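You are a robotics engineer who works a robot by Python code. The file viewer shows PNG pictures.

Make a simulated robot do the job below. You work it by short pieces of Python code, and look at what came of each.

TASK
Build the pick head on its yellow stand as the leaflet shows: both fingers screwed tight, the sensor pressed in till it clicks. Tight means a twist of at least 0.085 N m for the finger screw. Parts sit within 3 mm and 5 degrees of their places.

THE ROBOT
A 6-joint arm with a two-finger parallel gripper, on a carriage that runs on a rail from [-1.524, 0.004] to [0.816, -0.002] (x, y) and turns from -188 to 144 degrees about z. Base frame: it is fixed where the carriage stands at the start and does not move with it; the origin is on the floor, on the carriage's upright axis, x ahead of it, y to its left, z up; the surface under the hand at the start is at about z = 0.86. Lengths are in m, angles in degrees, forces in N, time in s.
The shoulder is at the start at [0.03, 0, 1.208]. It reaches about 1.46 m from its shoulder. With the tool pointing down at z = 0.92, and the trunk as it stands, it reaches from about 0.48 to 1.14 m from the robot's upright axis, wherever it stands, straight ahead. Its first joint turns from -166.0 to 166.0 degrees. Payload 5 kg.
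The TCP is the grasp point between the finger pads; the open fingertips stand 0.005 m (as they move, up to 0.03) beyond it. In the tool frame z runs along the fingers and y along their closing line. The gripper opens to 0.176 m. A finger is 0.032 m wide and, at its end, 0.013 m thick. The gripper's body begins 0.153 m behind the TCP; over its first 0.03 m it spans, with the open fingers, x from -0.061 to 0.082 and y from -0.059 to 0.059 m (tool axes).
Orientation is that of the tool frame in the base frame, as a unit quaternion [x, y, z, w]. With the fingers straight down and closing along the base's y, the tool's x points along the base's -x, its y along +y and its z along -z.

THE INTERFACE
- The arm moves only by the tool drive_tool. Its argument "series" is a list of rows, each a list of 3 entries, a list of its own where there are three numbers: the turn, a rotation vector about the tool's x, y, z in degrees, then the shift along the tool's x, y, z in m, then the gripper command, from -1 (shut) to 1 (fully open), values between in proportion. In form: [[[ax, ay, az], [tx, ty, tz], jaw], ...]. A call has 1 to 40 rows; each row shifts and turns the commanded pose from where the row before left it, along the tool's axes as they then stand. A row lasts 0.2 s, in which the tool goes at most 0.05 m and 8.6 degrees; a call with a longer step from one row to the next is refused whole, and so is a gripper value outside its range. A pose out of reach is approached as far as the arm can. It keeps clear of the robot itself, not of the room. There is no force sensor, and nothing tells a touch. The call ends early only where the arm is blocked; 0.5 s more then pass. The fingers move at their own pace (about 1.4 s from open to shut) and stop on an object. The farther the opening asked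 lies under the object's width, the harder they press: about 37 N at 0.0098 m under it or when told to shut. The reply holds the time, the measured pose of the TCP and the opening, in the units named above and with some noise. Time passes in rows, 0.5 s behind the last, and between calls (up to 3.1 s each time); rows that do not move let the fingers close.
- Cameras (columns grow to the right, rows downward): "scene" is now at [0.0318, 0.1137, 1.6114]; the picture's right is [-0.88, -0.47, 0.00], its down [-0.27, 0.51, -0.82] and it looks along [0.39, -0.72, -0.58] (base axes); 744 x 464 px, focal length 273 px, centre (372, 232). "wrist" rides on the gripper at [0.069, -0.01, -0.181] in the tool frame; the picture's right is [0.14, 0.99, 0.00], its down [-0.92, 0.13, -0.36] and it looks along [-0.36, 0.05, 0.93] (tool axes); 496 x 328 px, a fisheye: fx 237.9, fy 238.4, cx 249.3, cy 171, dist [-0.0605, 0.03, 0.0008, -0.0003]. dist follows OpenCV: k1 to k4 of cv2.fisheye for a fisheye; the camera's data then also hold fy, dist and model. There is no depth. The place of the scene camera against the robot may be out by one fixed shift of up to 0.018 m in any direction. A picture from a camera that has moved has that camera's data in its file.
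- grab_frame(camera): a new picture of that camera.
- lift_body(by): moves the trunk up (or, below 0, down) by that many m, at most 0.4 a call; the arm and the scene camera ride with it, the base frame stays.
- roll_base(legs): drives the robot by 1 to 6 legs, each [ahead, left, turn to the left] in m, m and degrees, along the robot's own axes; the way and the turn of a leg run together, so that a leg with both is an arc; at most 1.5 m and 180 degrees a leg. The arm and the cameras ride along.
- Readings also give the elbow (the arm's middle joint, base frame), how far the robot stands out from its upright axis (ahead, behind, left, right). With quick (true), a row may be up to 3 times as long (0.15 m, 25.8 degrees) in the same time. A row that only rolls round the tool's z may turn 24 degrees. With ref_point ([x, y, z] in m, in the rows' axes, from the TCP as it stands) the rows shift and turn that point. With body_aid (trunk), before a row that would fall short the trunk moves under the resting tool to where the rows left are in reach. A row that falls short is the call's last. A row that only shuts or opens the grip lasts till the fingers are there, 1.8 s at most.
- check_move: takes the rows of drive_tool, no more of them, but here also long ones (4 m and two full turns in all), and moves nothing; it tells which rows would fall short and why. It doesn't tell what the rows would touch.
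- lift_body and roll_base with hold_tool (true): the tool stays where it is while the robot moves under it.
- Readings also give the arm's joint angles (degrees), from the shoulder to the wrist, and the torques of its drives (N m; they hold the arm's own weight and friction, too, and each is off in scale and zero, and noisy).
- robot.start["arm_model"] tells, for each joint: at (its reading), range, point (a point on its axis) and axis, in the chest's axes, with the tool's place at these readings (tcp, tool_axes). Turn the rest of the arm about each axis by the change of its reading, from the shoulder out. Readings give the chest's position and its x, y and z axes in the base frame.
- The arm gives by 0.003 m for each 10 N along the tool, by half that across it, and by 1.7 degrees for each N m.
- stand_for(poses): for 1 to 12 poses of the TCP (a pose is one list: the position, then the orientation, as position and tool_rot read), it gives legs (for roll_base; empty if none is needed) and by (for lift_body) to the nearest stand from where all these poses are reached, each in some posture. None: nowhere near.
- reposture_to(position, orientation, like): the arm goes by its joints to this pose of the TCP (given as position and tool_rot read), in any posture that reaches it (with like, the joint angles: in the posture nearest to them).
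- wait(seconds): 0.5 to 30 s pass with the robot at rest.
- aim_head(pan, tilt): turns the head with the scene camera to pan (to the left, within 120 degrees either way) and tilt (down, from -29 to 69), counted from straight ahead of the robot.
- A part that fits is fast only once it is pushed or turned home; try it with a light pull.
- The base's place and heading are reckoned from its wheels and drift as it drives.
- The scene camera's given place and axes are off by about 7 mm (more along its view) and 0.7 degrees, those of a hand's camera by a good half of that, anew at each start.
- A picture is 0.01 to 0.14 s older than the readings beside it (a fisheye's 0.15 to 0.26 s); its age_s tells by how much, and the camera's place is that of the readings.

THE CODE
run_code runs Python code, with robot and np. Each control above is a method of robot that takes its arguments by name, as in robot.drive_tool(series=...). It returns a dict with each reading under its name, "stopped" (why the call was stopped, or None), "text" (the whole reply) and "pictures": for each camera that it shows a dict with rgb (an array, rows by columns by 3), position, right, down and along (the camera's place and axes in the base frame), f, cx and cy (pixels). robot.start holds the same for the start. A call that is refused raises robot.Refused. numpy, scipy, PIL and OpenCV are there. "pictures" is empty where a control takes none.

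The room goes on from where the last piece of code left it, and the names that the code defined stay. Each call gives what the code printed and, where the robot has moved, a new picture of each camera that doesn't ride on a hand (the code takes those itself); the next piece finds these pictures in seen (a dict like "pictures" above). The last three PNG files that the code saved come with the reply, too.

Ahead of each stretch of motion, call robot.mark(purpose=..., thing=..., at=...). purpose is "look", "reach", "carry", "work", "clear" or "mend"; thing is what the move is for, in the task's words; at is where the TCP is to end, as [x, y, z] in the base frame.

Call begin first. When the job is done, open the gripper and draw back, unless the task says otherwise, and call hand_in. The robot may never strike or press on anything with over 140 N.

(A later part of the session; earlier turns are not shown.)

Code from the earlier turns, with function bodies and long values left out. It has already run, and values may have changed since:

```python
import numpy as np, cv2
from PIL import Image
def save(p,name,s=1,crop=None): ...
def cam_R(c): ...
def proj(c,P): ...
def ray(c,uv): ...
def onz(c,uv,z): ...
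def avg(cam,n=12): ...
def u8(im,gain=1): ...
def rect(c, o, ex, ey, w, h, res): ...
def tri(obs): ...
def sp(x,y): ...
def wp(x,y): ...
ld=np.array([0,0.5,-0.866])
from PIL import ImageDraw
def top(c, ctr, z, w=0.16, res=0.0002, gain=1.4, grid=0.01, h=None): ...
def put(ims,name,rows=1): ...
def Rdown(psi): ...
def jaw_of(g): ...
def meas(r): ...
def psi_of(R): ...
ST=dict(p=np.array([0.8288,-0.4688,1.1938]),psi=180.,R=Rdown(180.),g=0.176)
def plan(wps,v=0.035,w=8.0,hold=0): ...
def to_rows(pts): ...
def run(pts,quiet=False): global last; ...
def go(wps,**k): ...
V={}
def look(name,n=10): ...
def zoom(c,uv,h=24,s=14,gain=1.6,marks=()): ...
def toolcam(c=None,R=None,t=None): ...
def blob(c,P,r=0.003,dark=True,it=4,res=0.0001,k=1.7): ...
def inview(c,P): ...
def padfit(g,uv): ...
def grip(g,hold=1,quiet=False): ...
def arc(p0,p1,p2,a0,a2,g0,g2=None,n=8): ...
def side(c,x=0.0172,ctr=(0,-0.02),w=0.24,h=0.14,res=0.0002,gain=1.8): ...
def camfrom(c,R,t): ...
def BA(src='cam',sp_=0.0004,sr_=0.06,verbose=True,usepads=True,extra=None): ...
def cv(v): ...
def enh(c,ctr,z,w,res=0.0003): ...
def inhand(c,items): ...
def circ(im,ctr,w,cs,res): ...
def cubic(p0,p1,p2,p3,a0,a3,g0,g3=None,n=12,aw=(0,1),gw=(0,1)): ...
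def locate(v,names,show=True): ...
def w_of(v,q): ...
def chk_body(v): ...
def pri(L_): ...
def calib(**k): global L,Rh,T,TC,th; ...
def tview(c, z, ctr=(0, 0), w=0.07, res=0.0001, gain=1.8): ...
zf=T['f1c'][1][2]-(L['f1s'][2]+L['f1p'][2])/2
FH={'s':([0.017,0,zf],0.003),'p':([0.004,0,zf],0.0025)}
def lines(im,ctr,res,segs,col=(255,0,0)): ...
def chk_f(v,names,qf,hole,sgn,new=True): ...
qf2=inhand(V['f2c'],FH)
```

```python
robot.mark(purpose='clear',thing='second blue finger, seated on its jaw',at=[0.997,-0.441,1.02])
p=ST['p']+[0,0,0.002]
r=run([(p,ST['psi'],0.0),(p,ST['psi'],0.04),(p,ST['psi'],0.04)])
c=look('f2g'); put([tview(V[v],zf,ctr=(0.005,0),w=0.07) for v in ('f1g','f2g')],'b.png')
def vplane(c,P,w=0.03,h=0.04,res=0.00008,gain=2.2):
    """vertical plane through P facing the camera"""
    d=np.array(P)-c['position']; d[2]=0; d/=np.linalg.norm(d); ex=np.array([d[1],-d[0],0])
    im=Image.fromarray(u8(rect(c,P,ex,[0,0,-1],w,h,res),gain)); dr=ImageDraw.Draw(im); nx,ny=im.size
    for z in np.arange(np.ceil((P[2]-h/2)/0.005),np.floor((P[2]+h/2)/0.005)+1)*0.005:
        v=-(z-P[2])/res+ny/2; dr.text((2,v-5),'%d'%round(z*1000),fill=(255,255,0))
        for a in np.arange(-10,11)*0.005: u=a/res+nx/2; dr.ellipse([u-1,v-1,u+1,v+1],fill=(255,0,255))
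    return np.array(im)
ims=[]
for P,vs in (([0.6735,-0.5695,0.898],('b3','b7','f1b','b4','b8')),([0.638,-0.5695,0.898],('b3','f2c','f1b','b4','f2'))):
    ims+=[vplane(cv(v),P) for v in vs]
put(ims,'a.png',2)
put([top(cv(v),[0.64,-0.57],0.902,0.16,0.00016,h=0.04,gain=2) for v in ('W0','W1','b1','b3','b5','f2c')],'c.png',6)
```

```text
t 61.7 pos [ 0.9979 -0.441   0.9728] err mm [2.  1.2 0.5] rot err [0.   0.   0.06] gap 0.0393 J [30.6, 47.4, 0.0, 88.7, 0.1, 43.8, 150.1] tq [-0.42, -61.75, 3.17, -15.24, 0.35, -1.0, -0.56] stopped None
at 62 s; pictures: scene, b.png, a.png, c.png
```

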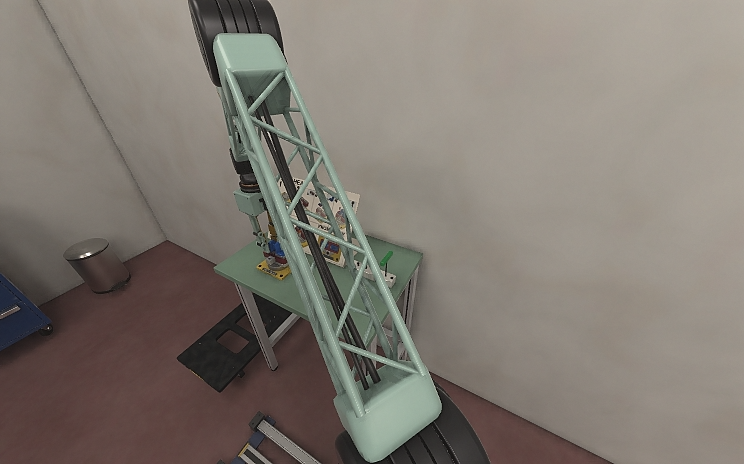

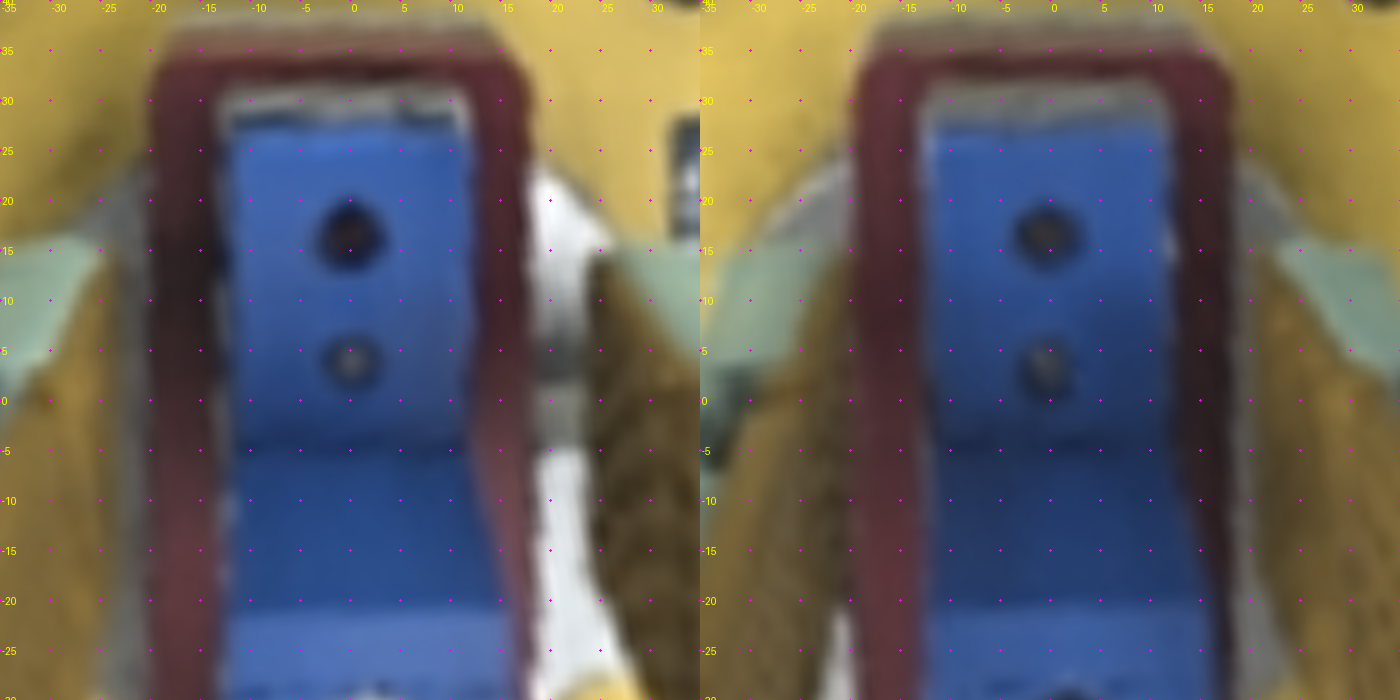

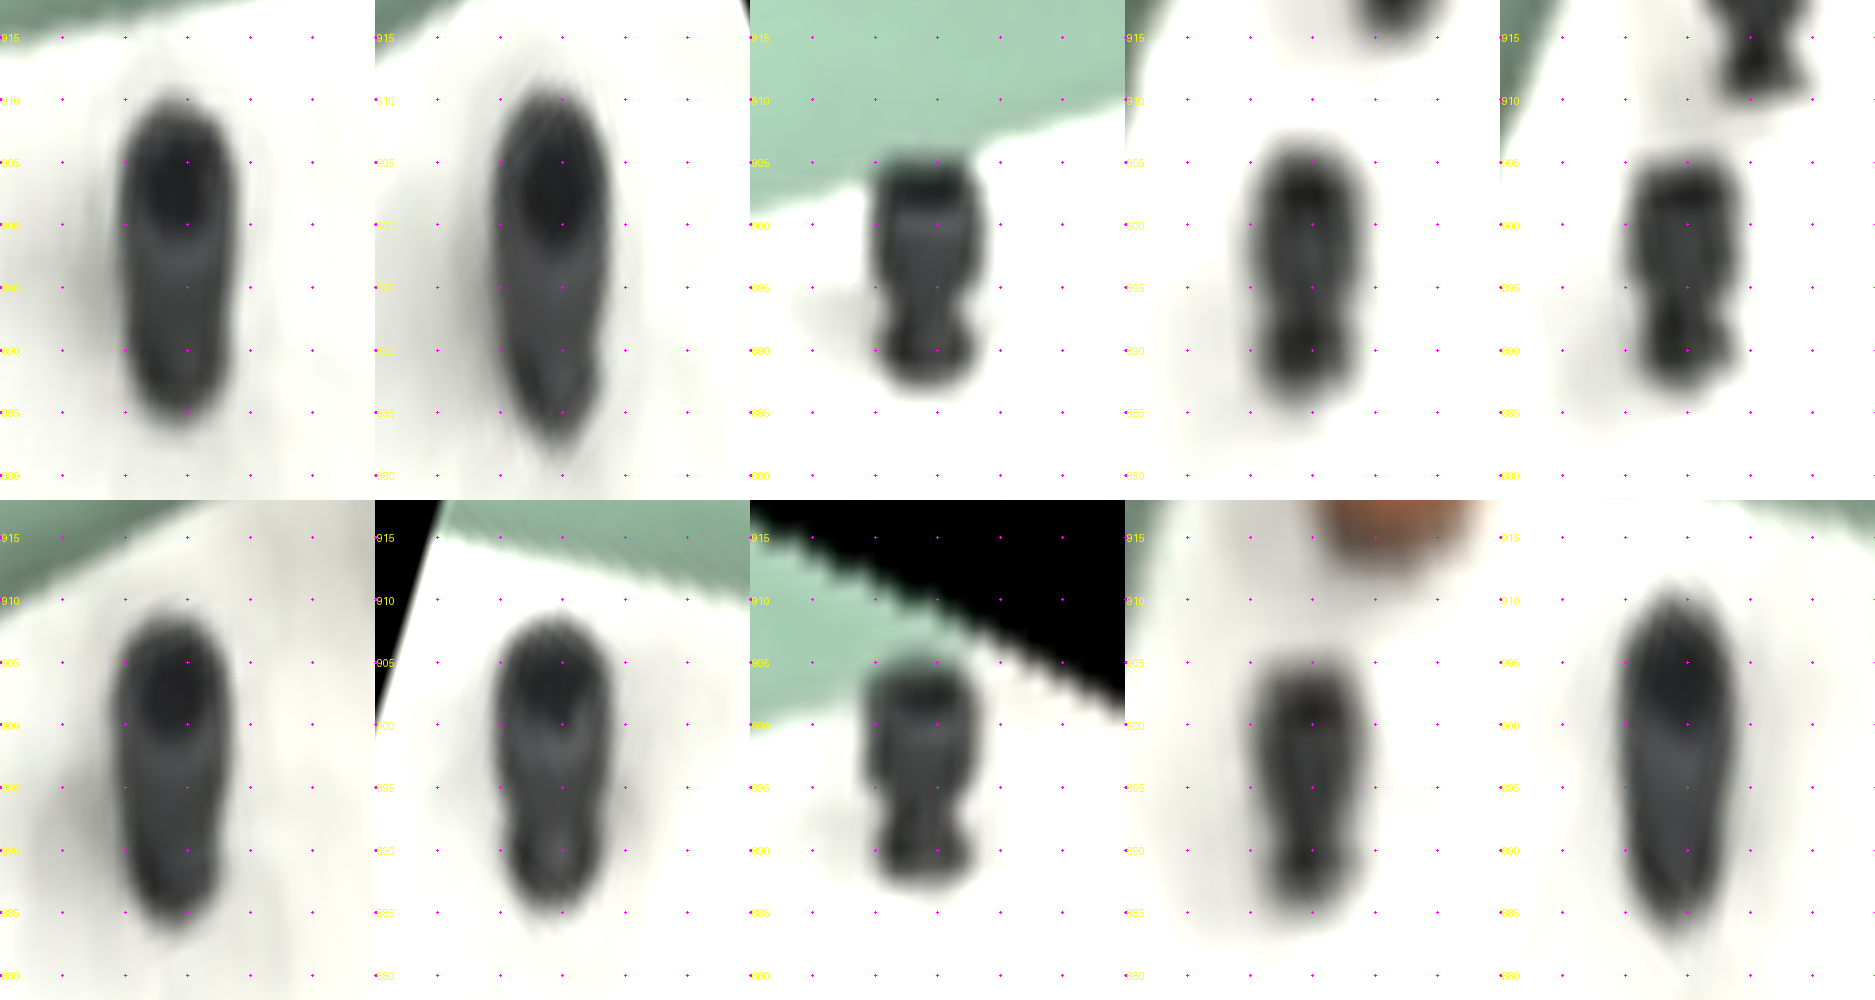

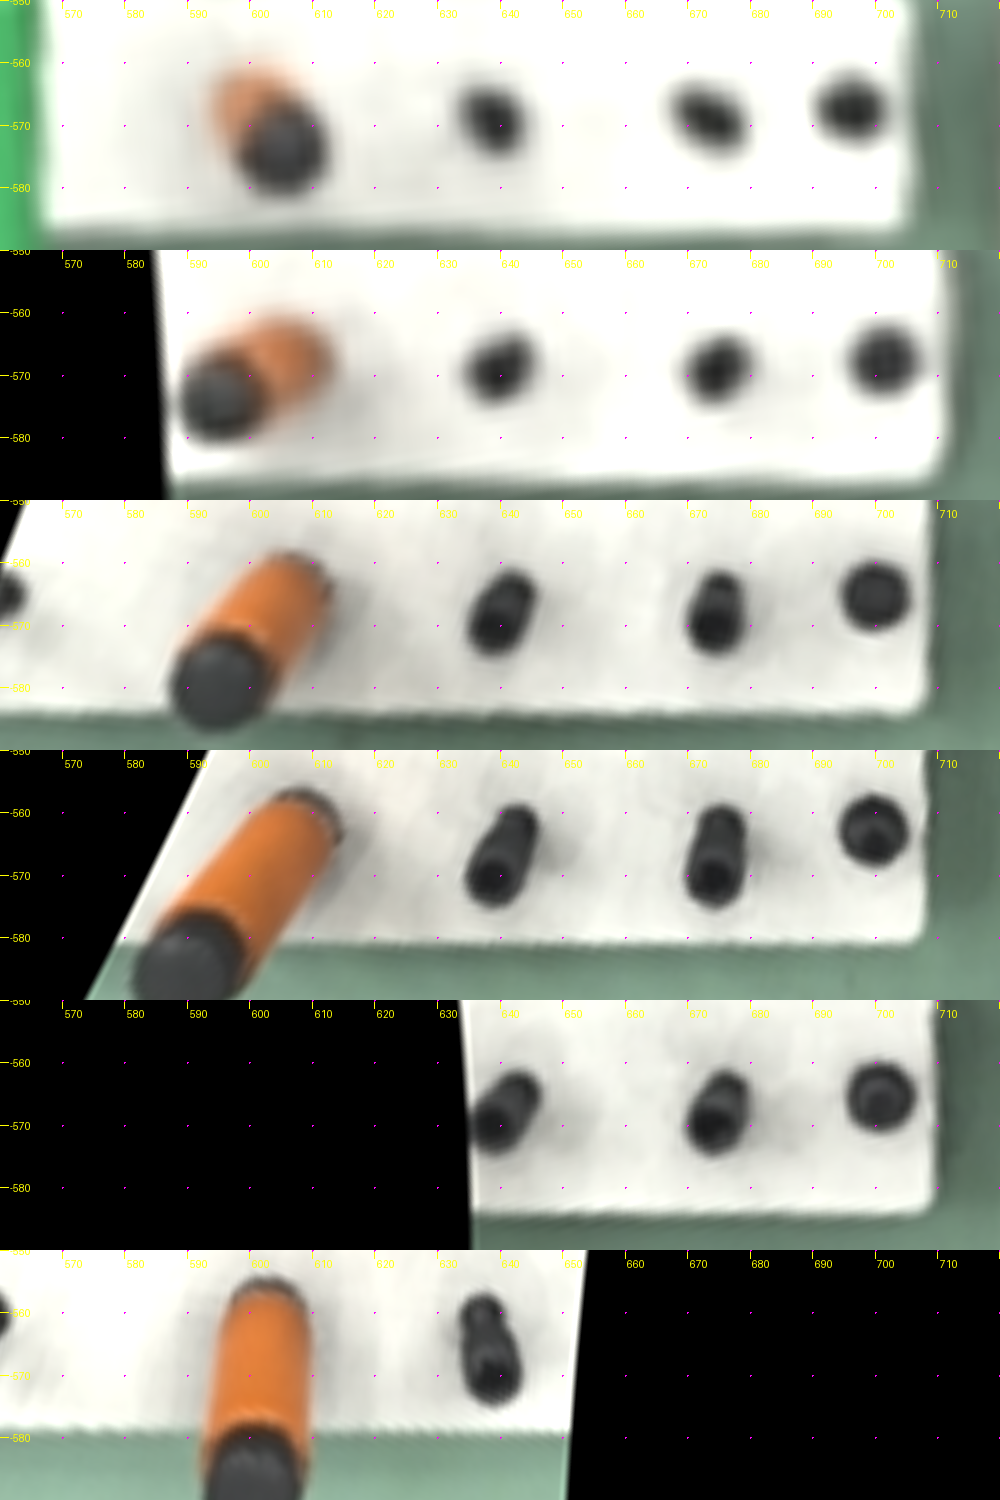

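```python
p1=np.r_[ST['p'][:2],1.022]
wps=[(p1,ST['psi'],0.04,0.022)]+cubic(p1,p1+[0,0,0.035],[0.68,-0.56,1.06],[0.6735,-0.5698,0.952],ST['psi'],-0.5,0.04,0.022,n=16,gw=(0.3,0.7))
robot.mark(purpose='reach',thing='first finger screw in the rack',at=[0.6743,-0.5698,0.929])
r=go(wps,v=0.04,hold=2)
c=look('s1a'); save(u8(c['rgb'],1.4),'w.png',3)
locate('s1a',['r1','s4','s1']); 
put([top(cv('s1a'),[0.675,-0.57],0.903,0.06,0.0001,gain=2),side(V['s1a'],x=0.016,ctr=(0,0.01),w=0.06,h=0.06,res=0.0001)],'a.png')
```

```text
t 65.1 pos [ 0.6758 -0.5699  0.9519] err mm [ 2.3 -0.1 -0.1] rot err [0.  0.  0.5] gap 0.0226 J [53.3, 39.7, 0.0, 112.3, -0.3, 27.9, 127.2] tq [-1.8, -52.63, 1.39, -10.68, 0.53, -1.03, -0.56] stopped None
   r1 [252.3 127.7] [ 0.01 -0.42  0.  ] 5.84
at 65 s; pictures: scene, w.png, a.png
```

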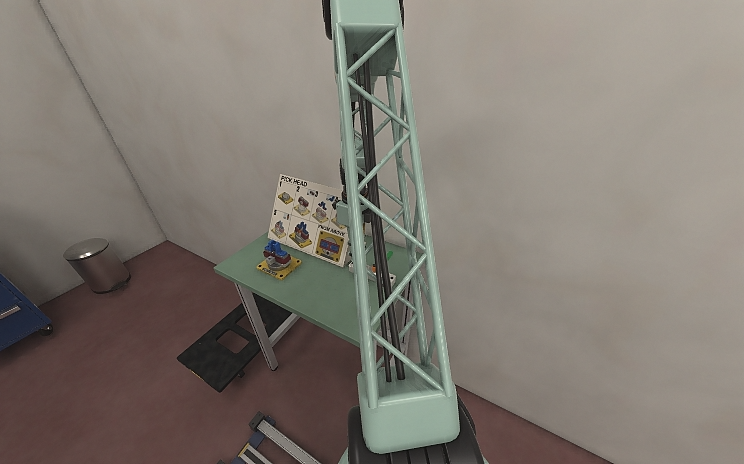

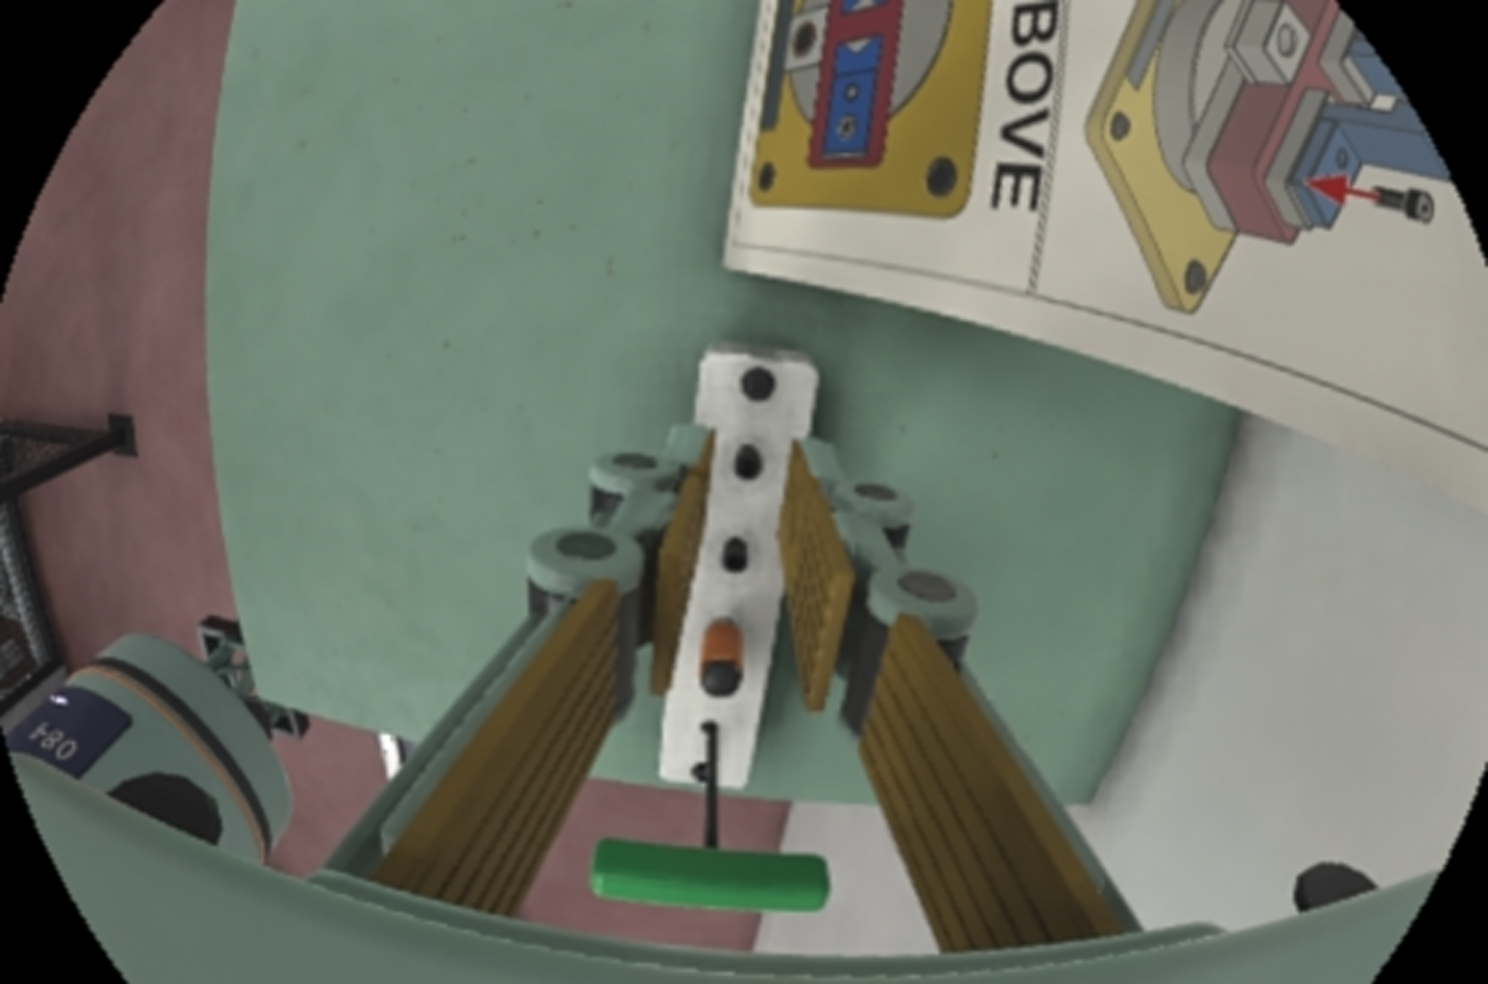

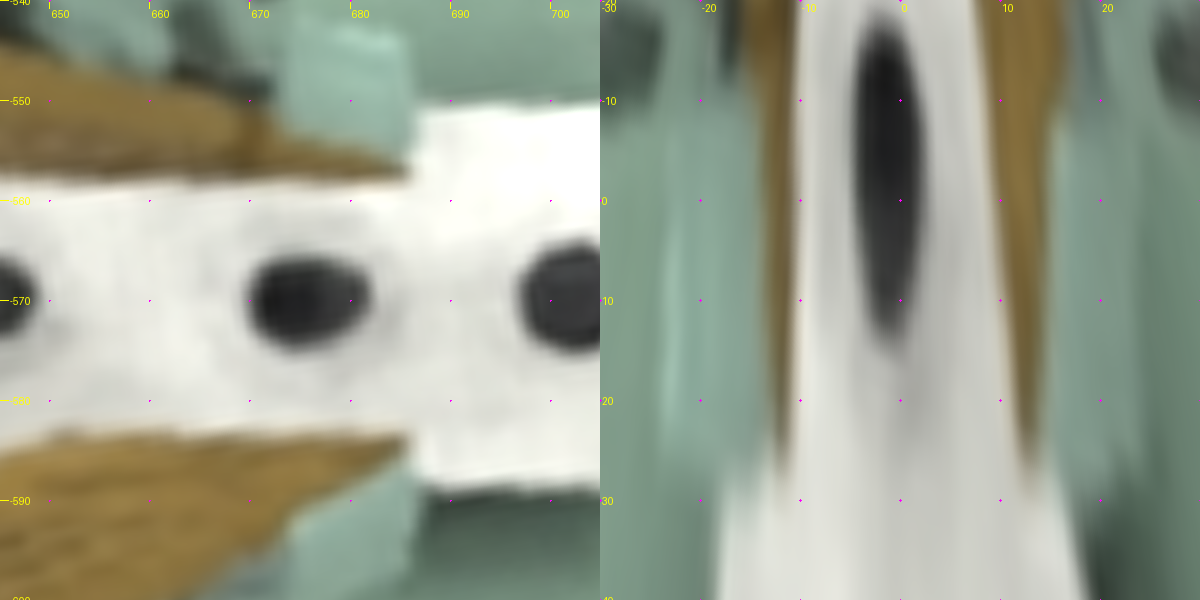

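```python
r=go([(np.r_[ST['p'][:2]+[-0.001,-0.0003],0.924],ST['psi'],0.022)],v=0.012,hold=2)
c=look('s1b')
put([tview(c,c['tp'][2]-0.903,w=0.05)],'a.png')
```

```text
t 66.3 pos [ 0.6755 -0.5693  0.9242] err mm [3.  0.8 0.2] rot err [-0.11  0.12  0.39] gap 0.0226 J [53.3, 41.8, 0.0, 112.7, -0.6, 25.4, 127.4] tq [-1.8, -53.4, 2.97, -9.49, 0.32, -0.92, -0.53] stopped None
at 66 s; pictures: scene, a.png
```

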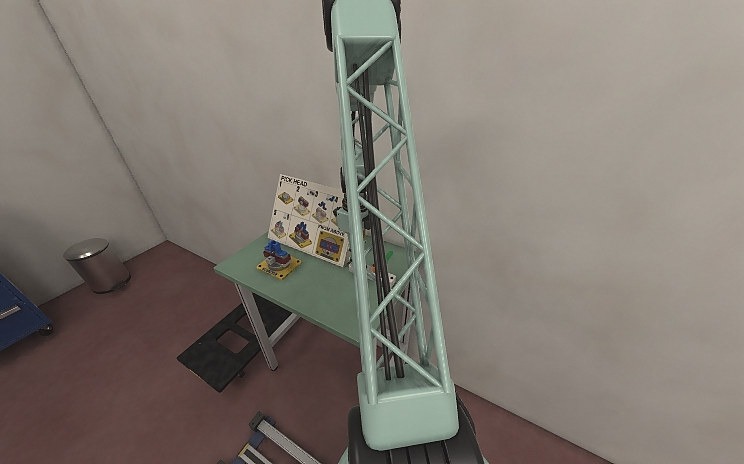

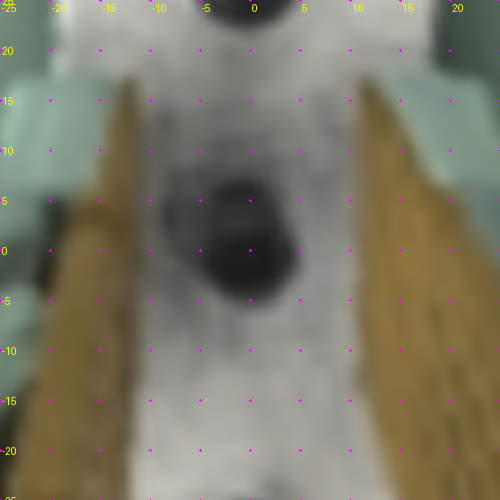

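```python
r=grip(0.0,hold=2)
c=look('s1c')
robot.mark(purpose='carry',thing='first screw into the outer hole of the far finger',at=[1.0145,-0.4413,0.972])
if 0.004<r['finger_gap']<0.011:
    p0=ST['p']+[0,0,0.018]
    r=go([(p0,ST['psi'],0.0)],v=0.009,hold=0)
    c=look('s1d')
put([tview(V[v],0.021,w=0.04,res=0.00007,gain=2.5) for v in ('s1b','s1c','s1d')],'a.png')
save(u8(c['rgb'],1.4),'w.png',3)
```

```text
t 67.5 pos [ 0.6755 -0.5693  0.924 ] err mm [3.  0.8 0. ] rot err [-0.11  0.12  0.39] gap 0.0097 J [53.3, 41.8, 0.0, 112.7, -0.6, 25.4, 127.4] tq [-1.91, -52.53, 1.87, -9.79, 0.52, -0.71, -0.65] stopped None
t 68.6 pos [ 0.6733 -0.571   0.9431] err mm [ 0.8 -0.9  1.1] rot err [-0.11  0.    0.39] gap 0.0097 J [53.4, 40.3, 0.0, 112.5, -0.5, 27.1, 127.3] tq [-2.6, -51.51, 2.39, -11.02, 0.42, -0.92, -0.49] stopped None
at 69 s; pictures: scene, a.png, w.png
```

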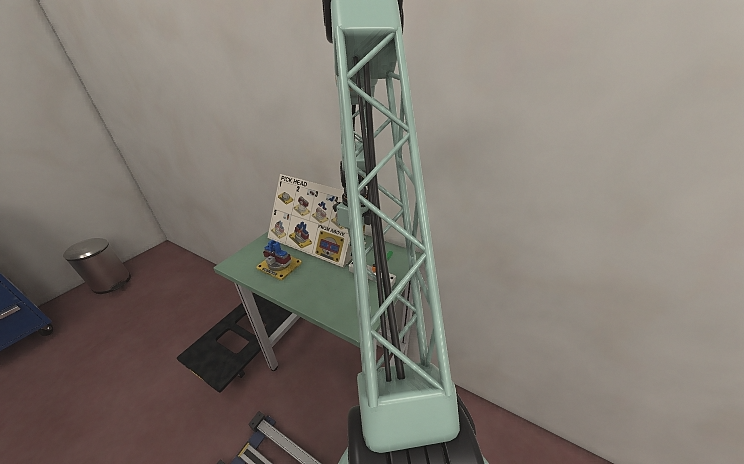

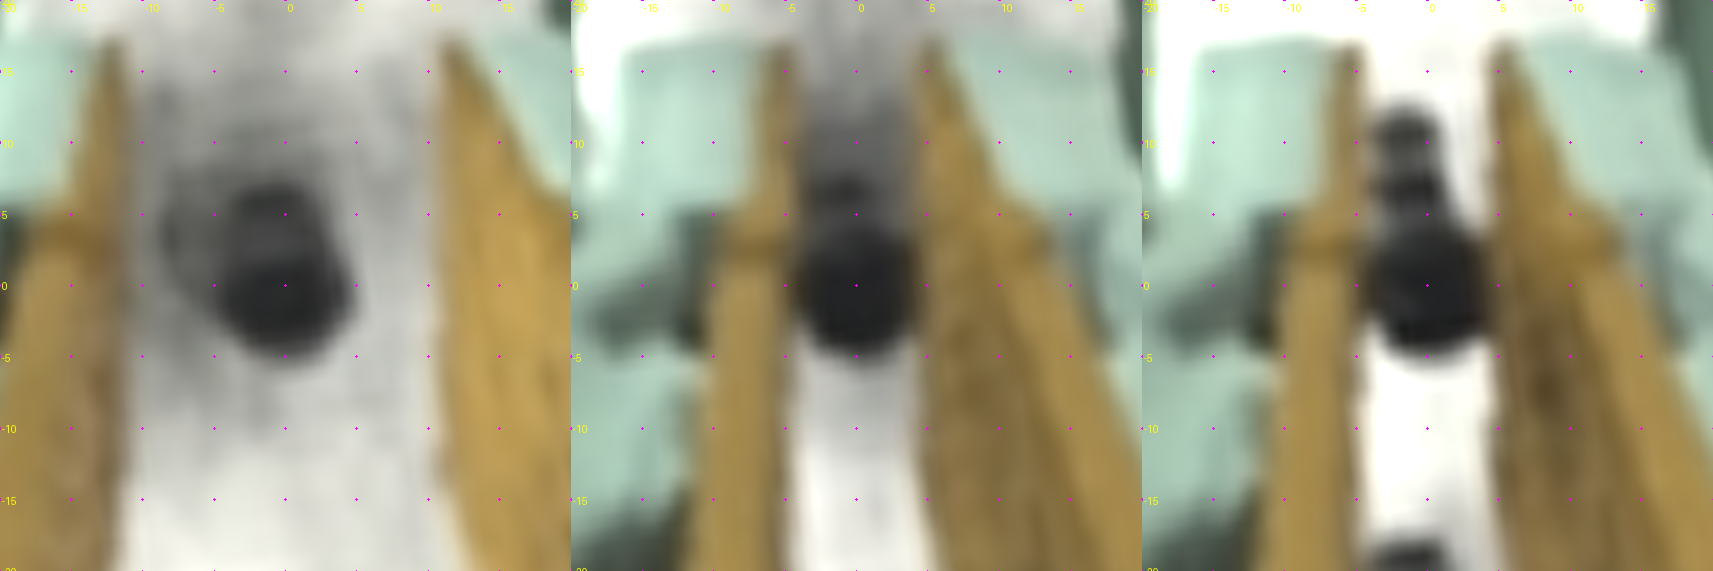

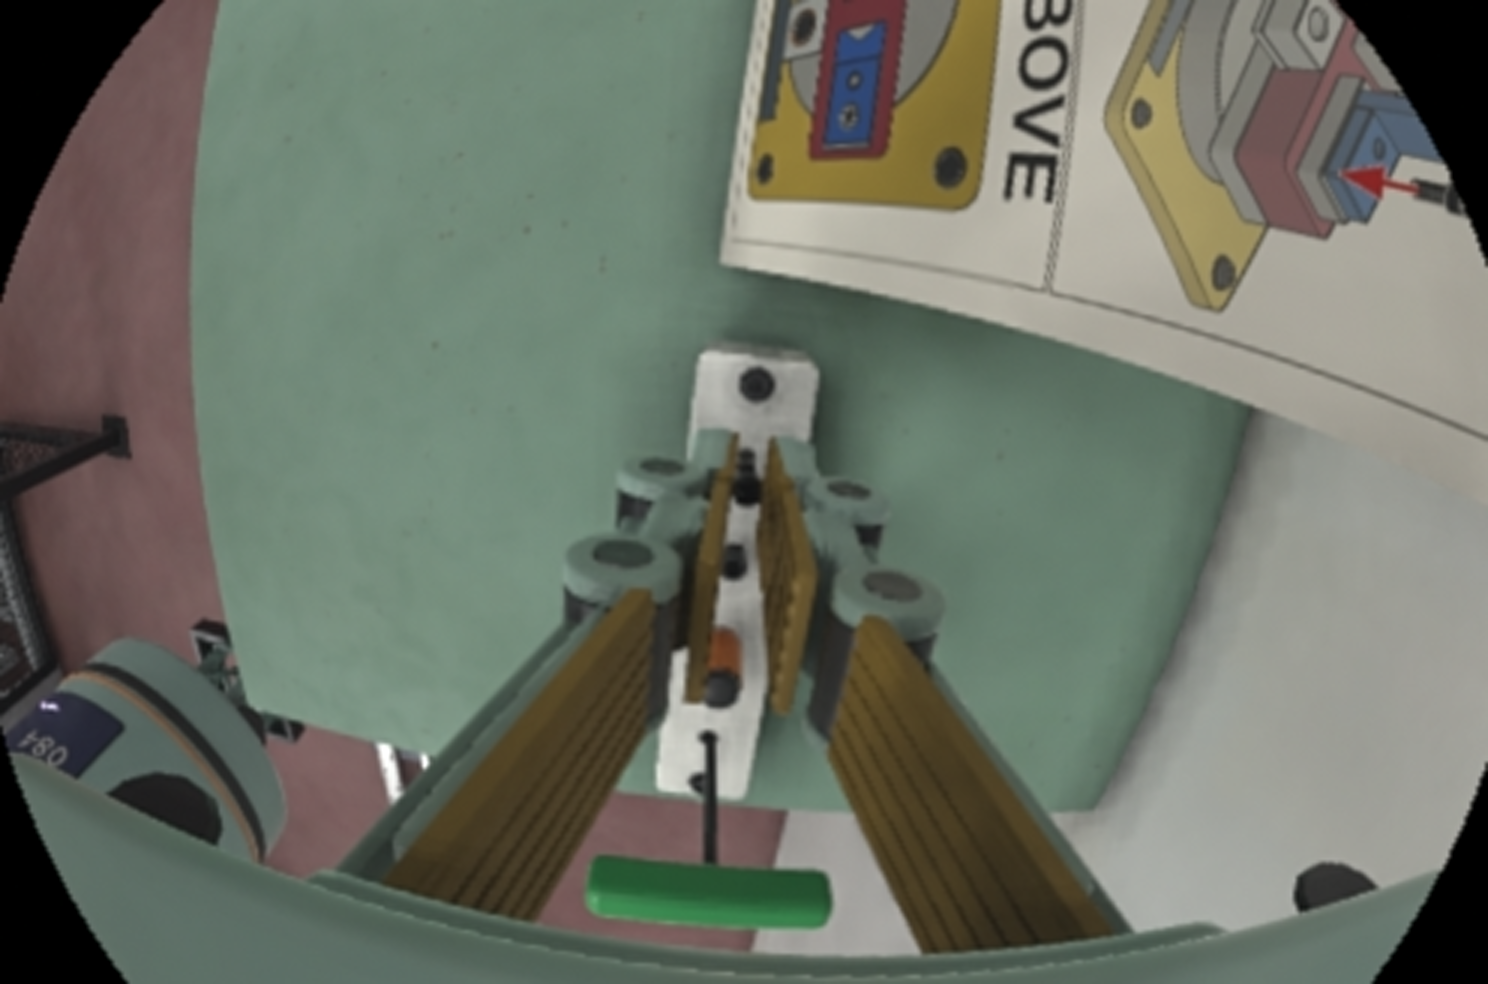

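```python
p0=ST['p']; p3=np.array([1.0133,-0.4418,1.025])
wps=cubic(p0,p0+[0,0,0.11],p3+[-0.01,0,0.06],p3,ST['psi'],-0.6,0.0,n=20)+[([1.0133,-0.4418,1.003],-0.6,0.0,0.018)]
print(np.array([w[0] for w in wps]).round(3)[-9:])
r=go(wps,v=0.035,hold=2)
c=look('s1e'); save(u8(c['rgb'],1.4),'w.png',3)
locate('s1e',['s2','s3']); calib(verbose=False); print(T['s1e'][1])
put([tview(V['s1e'],0.021,w=0.05,res=0.00007,gain=2.5),tview(V['s1e'],T['s1e'][1][2]-0.9435,w=0.05,res=0.00007,gain=2.5)],'a.png')
lo=np.array([0.79,-0.553,0.862])-ld*0.19
put([u8(rect(cv('s1a'),lo,[-1,0,0],ld,0.10,0.12,0.00012),1.6),u8(rect(cv('W1'),lo+[0,0,0]-ld*0.03,[-1,0,0],ld,0.10,0.12,0.00012),1.6)],'l.png')
```

```text
[[ 0.913 -0.478  1.055]
 [ 0.935 -0.47   1.054]
 [ 0.956 -0.462  1.053]
 [ 0.974 -0.455  1.05 ]
 [ 0.989 -0.45   1.046]
 [ 1.001 -0.445  1.04 ]
 [ 1.009 -0.443  1.033]
 [ 1.013 -0.442  1.025]
 [ 1.013 -0.442  1.003]]
t 72.4 pos [ 1.0143 -0.4411  1.0034] err mm [1.  0.7 0.4] rot err [0.   0.11 0.37] gap 0.0097 J [30.0, 46.8, 0.0, 85.5, -0.1, 47.8, 150.3] tq [-3.06, -62.52, 1.36, -17.49, 0.59, -0.88, -0.47] stopped None
   s2 [214.8 118.1] [-0.29 -0.05  0.  ] 5.74
   s3 [286.2 127.4] [-0.43 -0.04  0.  ] 5.82
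[ 1.01458722 -0.44108734  1.00337802]
at 72 s; pictures: scene, w.png, a.png, l.png
```

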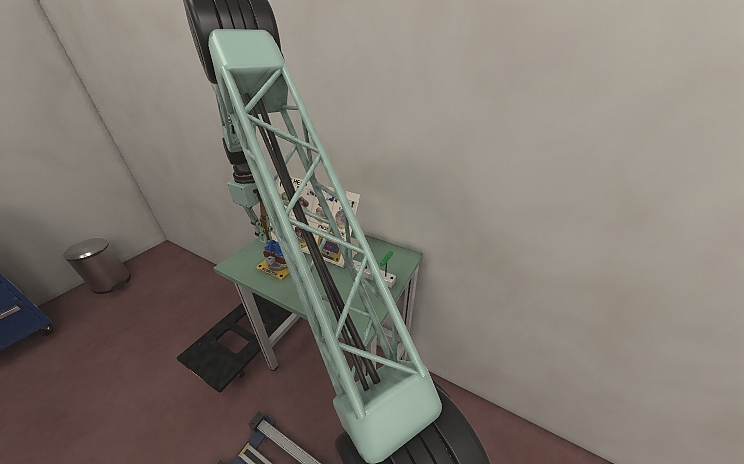

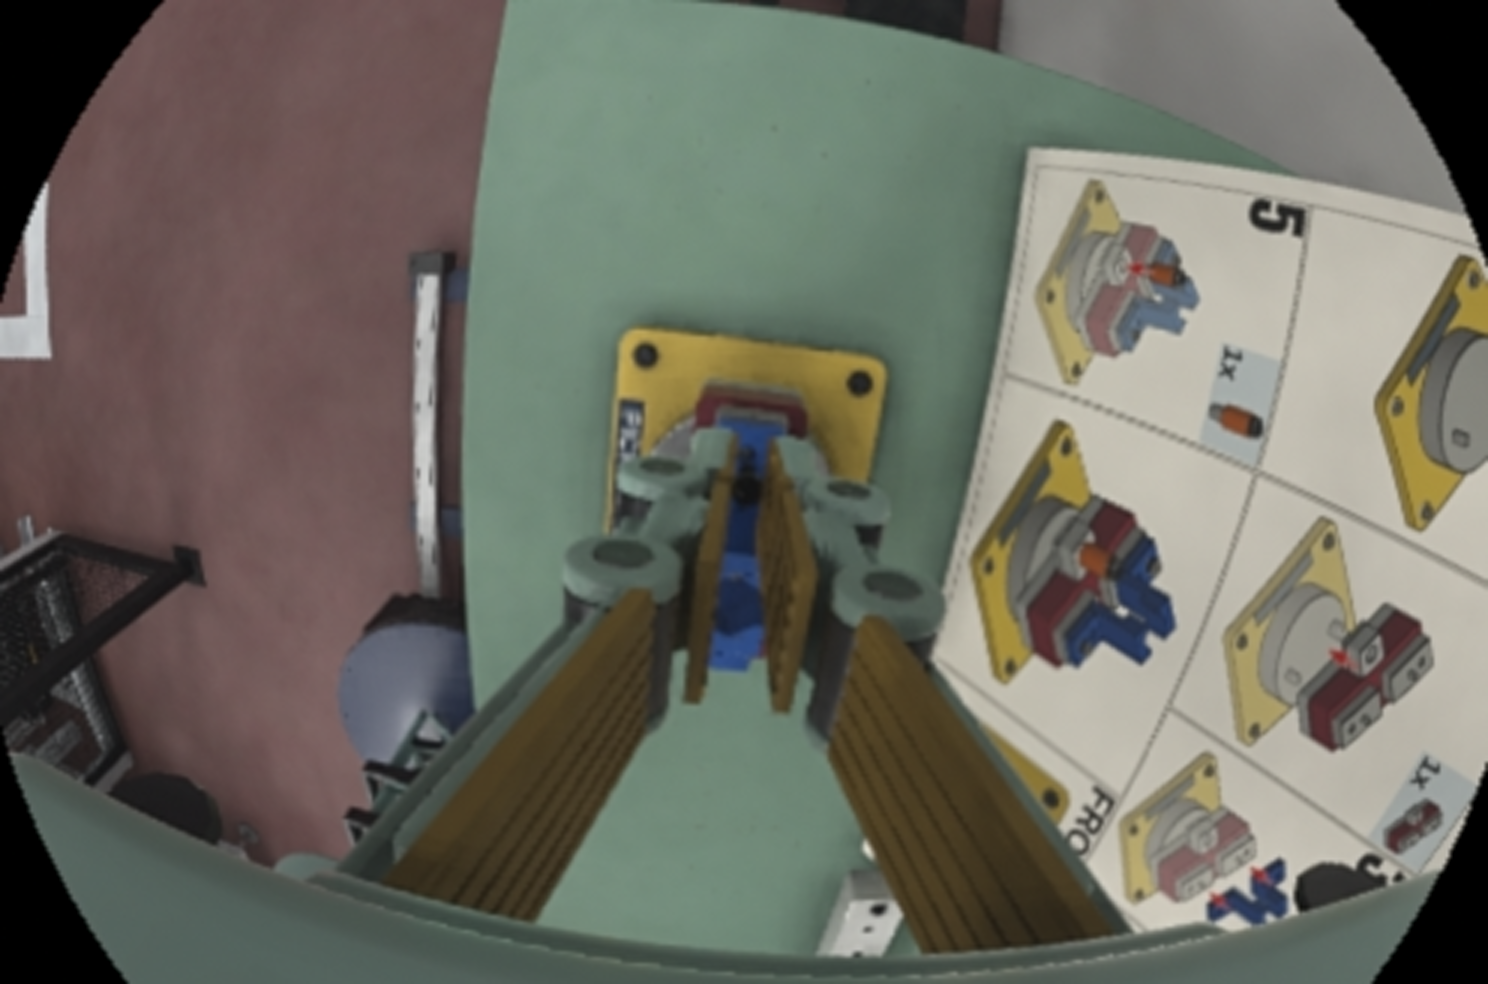

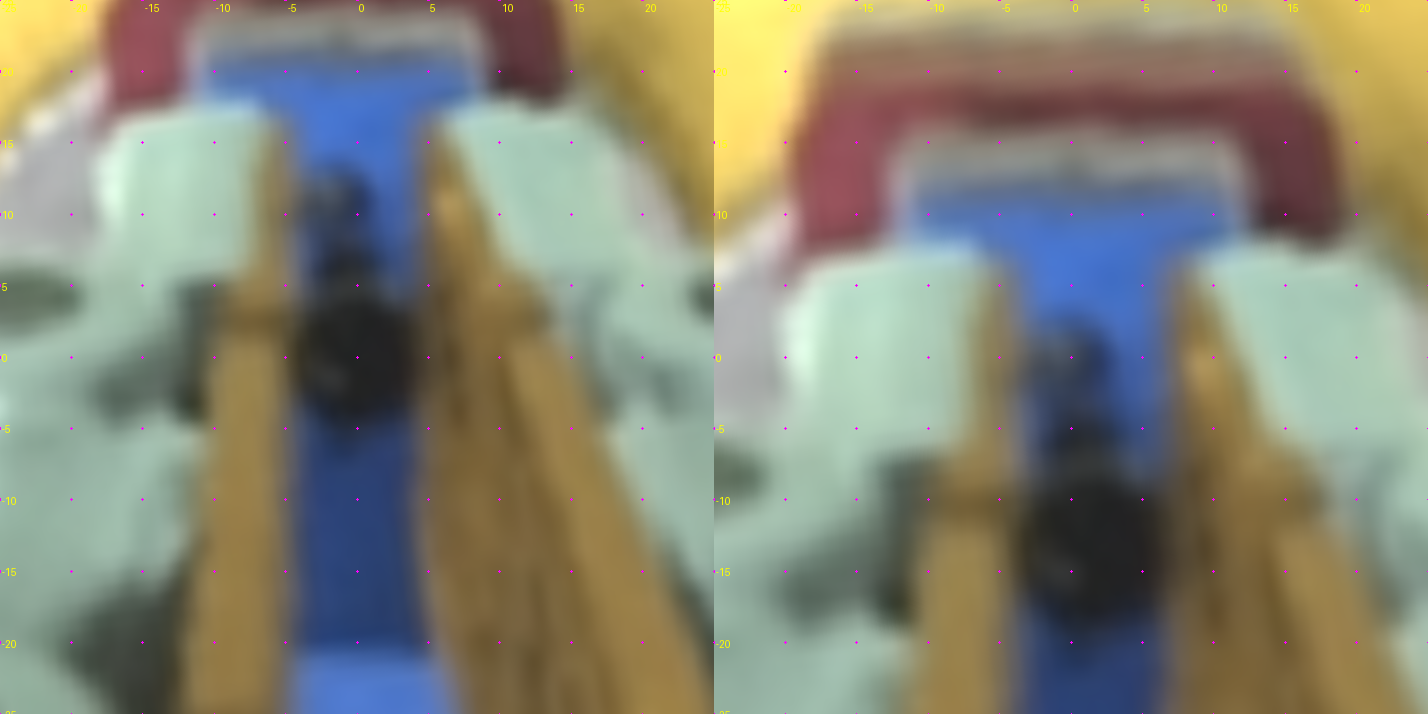

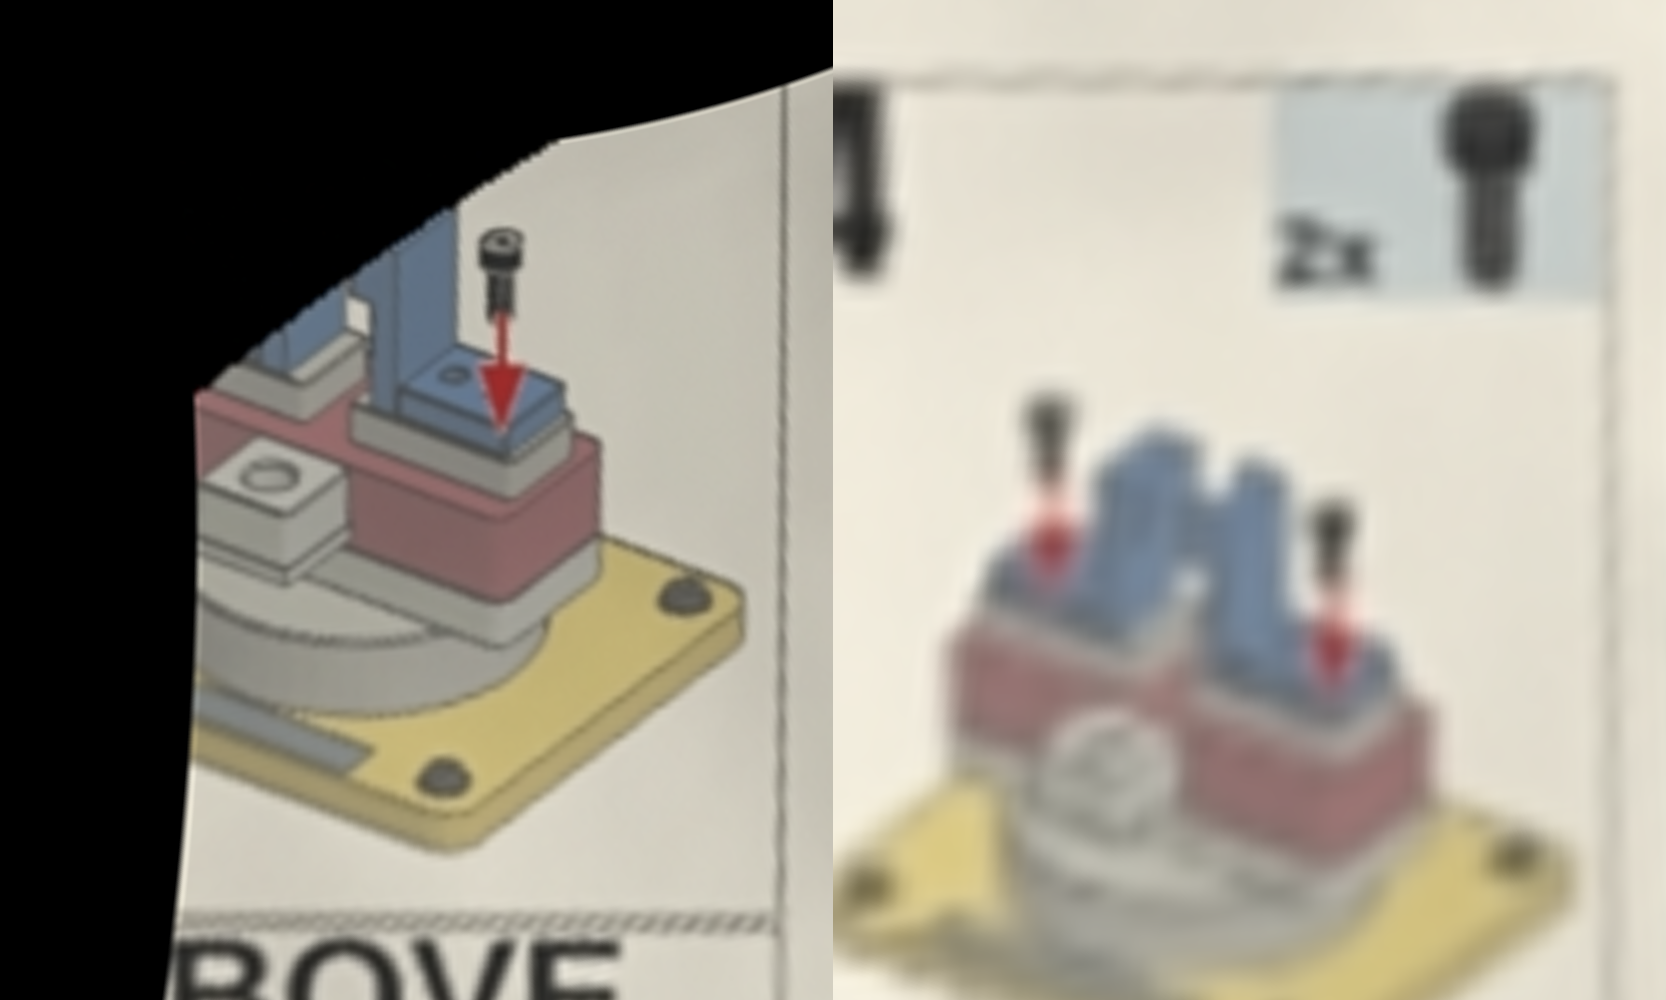

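```python
r=go([(np.r_[ST['p'][:2],0.9855],ST['psi'],0.0)],v=0.008,hold=2)
def chk_s(v,names,ref=None):
    c=look(v); locate(v,names,False); calib(verbose=False); print('tcp',(T[v][1]*1000).round(2),'psi',round(psi_of(T[v][0]),2),'tip',(w_of(v,np.array([-0.0003,-0.0002,0.0405]))*1000).round(2),'holes',(L['pA']*1000).round(1),(L['pB']*1000).round(1))
    ims=[tview(V[v],0.021,w=0.05,res=0.00008,gain=2.5),tview(V[v],T[v][1][2]-0.9435,w=0.05,res=0.00008,gain=2.5)]
    if ref: ims.append(tview(V[ref],T[ref][1][2]-0.9435,w=0.05,res=0.00008,gain=2.5))
    put(ims,'a.png')
chk_s('s1f',['s2','s3'],'s1e')
```

```text
t 73.6 pos [ 1.0145 -0.4404  0.9854] err mm [ 1.2  1.4 -0.1] rot err [0.   0.11 0.37] gap 0.0097 J [30.0, 47.8, 0.0, 86.0, -0.1, 46.3, 150.3] tq [-2.23, -62.56, 2.11, -15.31, 0.81, -0.75, -0.63] stopped None
tcp [1014.42 -440.47  985.46] psi -0.23 tip [1014.04 -440.27  944.96] holes [ 934.6 -440.8  935.5] [1014.4 -441.3  936.2]
at 74 s; pictures: scene, a.png
```

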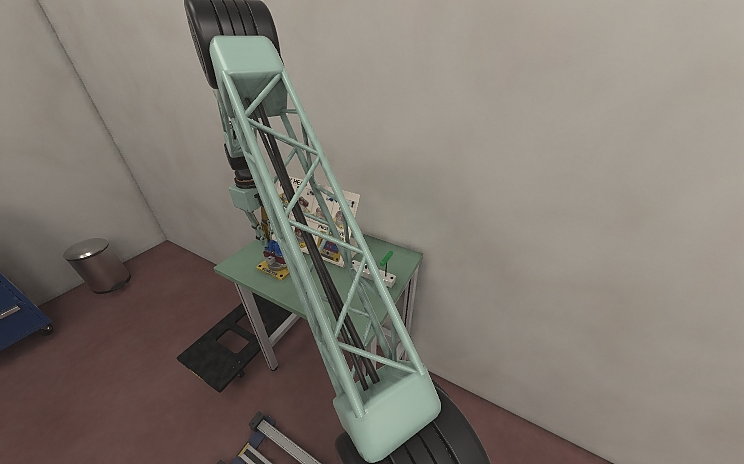

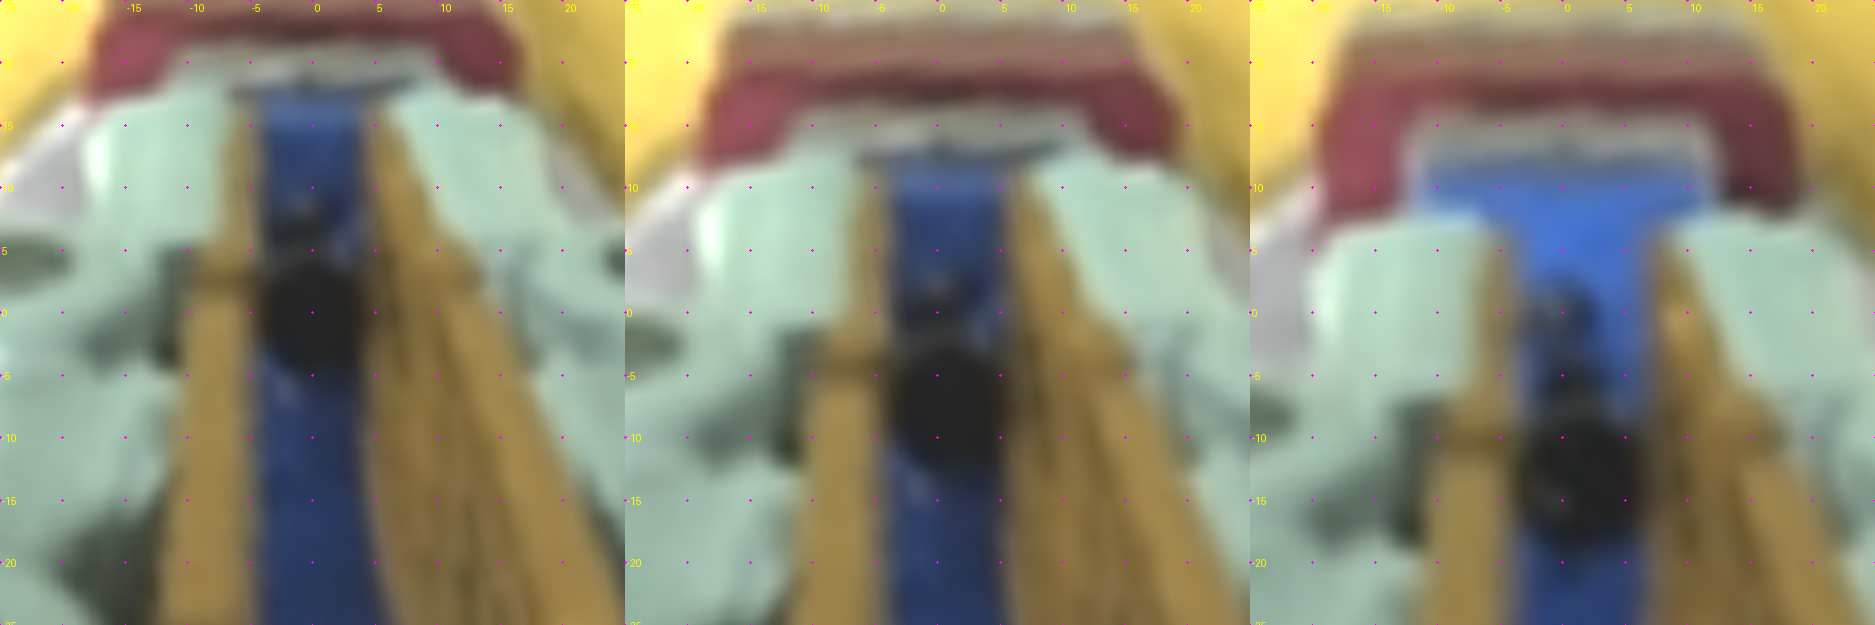

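```python
robot.mark(purpose='work',thing='feed the first screw into its hole',at=[1.0145,-0.4411,0.975])
p=ST['p']+[0.0002,-0.0006,0]
r=go([(np.r_[p[:2],0.9845],ST['psi'],0.0),(np.r_[p[:2],0.9738],ST['psi'],0.0)],v=0.003,hold=2)
chk_s('s1g',['s2','s3'],'s1e')
```

```text
t 75.3 pos [ 1.0149 -0.4429  0.9748] err mm [ 1.4 -0.5  1. ] rot err [0.   0.11 0.37] gap 0.0097 J [30.1, 48.4, 0.0, 86.1, 0.0, 45.6, 150.2] tq [-0.99, -60.15, 2.31, -15.07, -0.26, -0.3, -0.33] stopped None
tcp [1014.62 -441.3   974.83] psi -0.22 tip [1014.24 -441.08  934.33] holes [ 934.6 -440.9  935.6] [1014.4 -441.4  936.2]
at 75 s; pictures: scene, a.png
```

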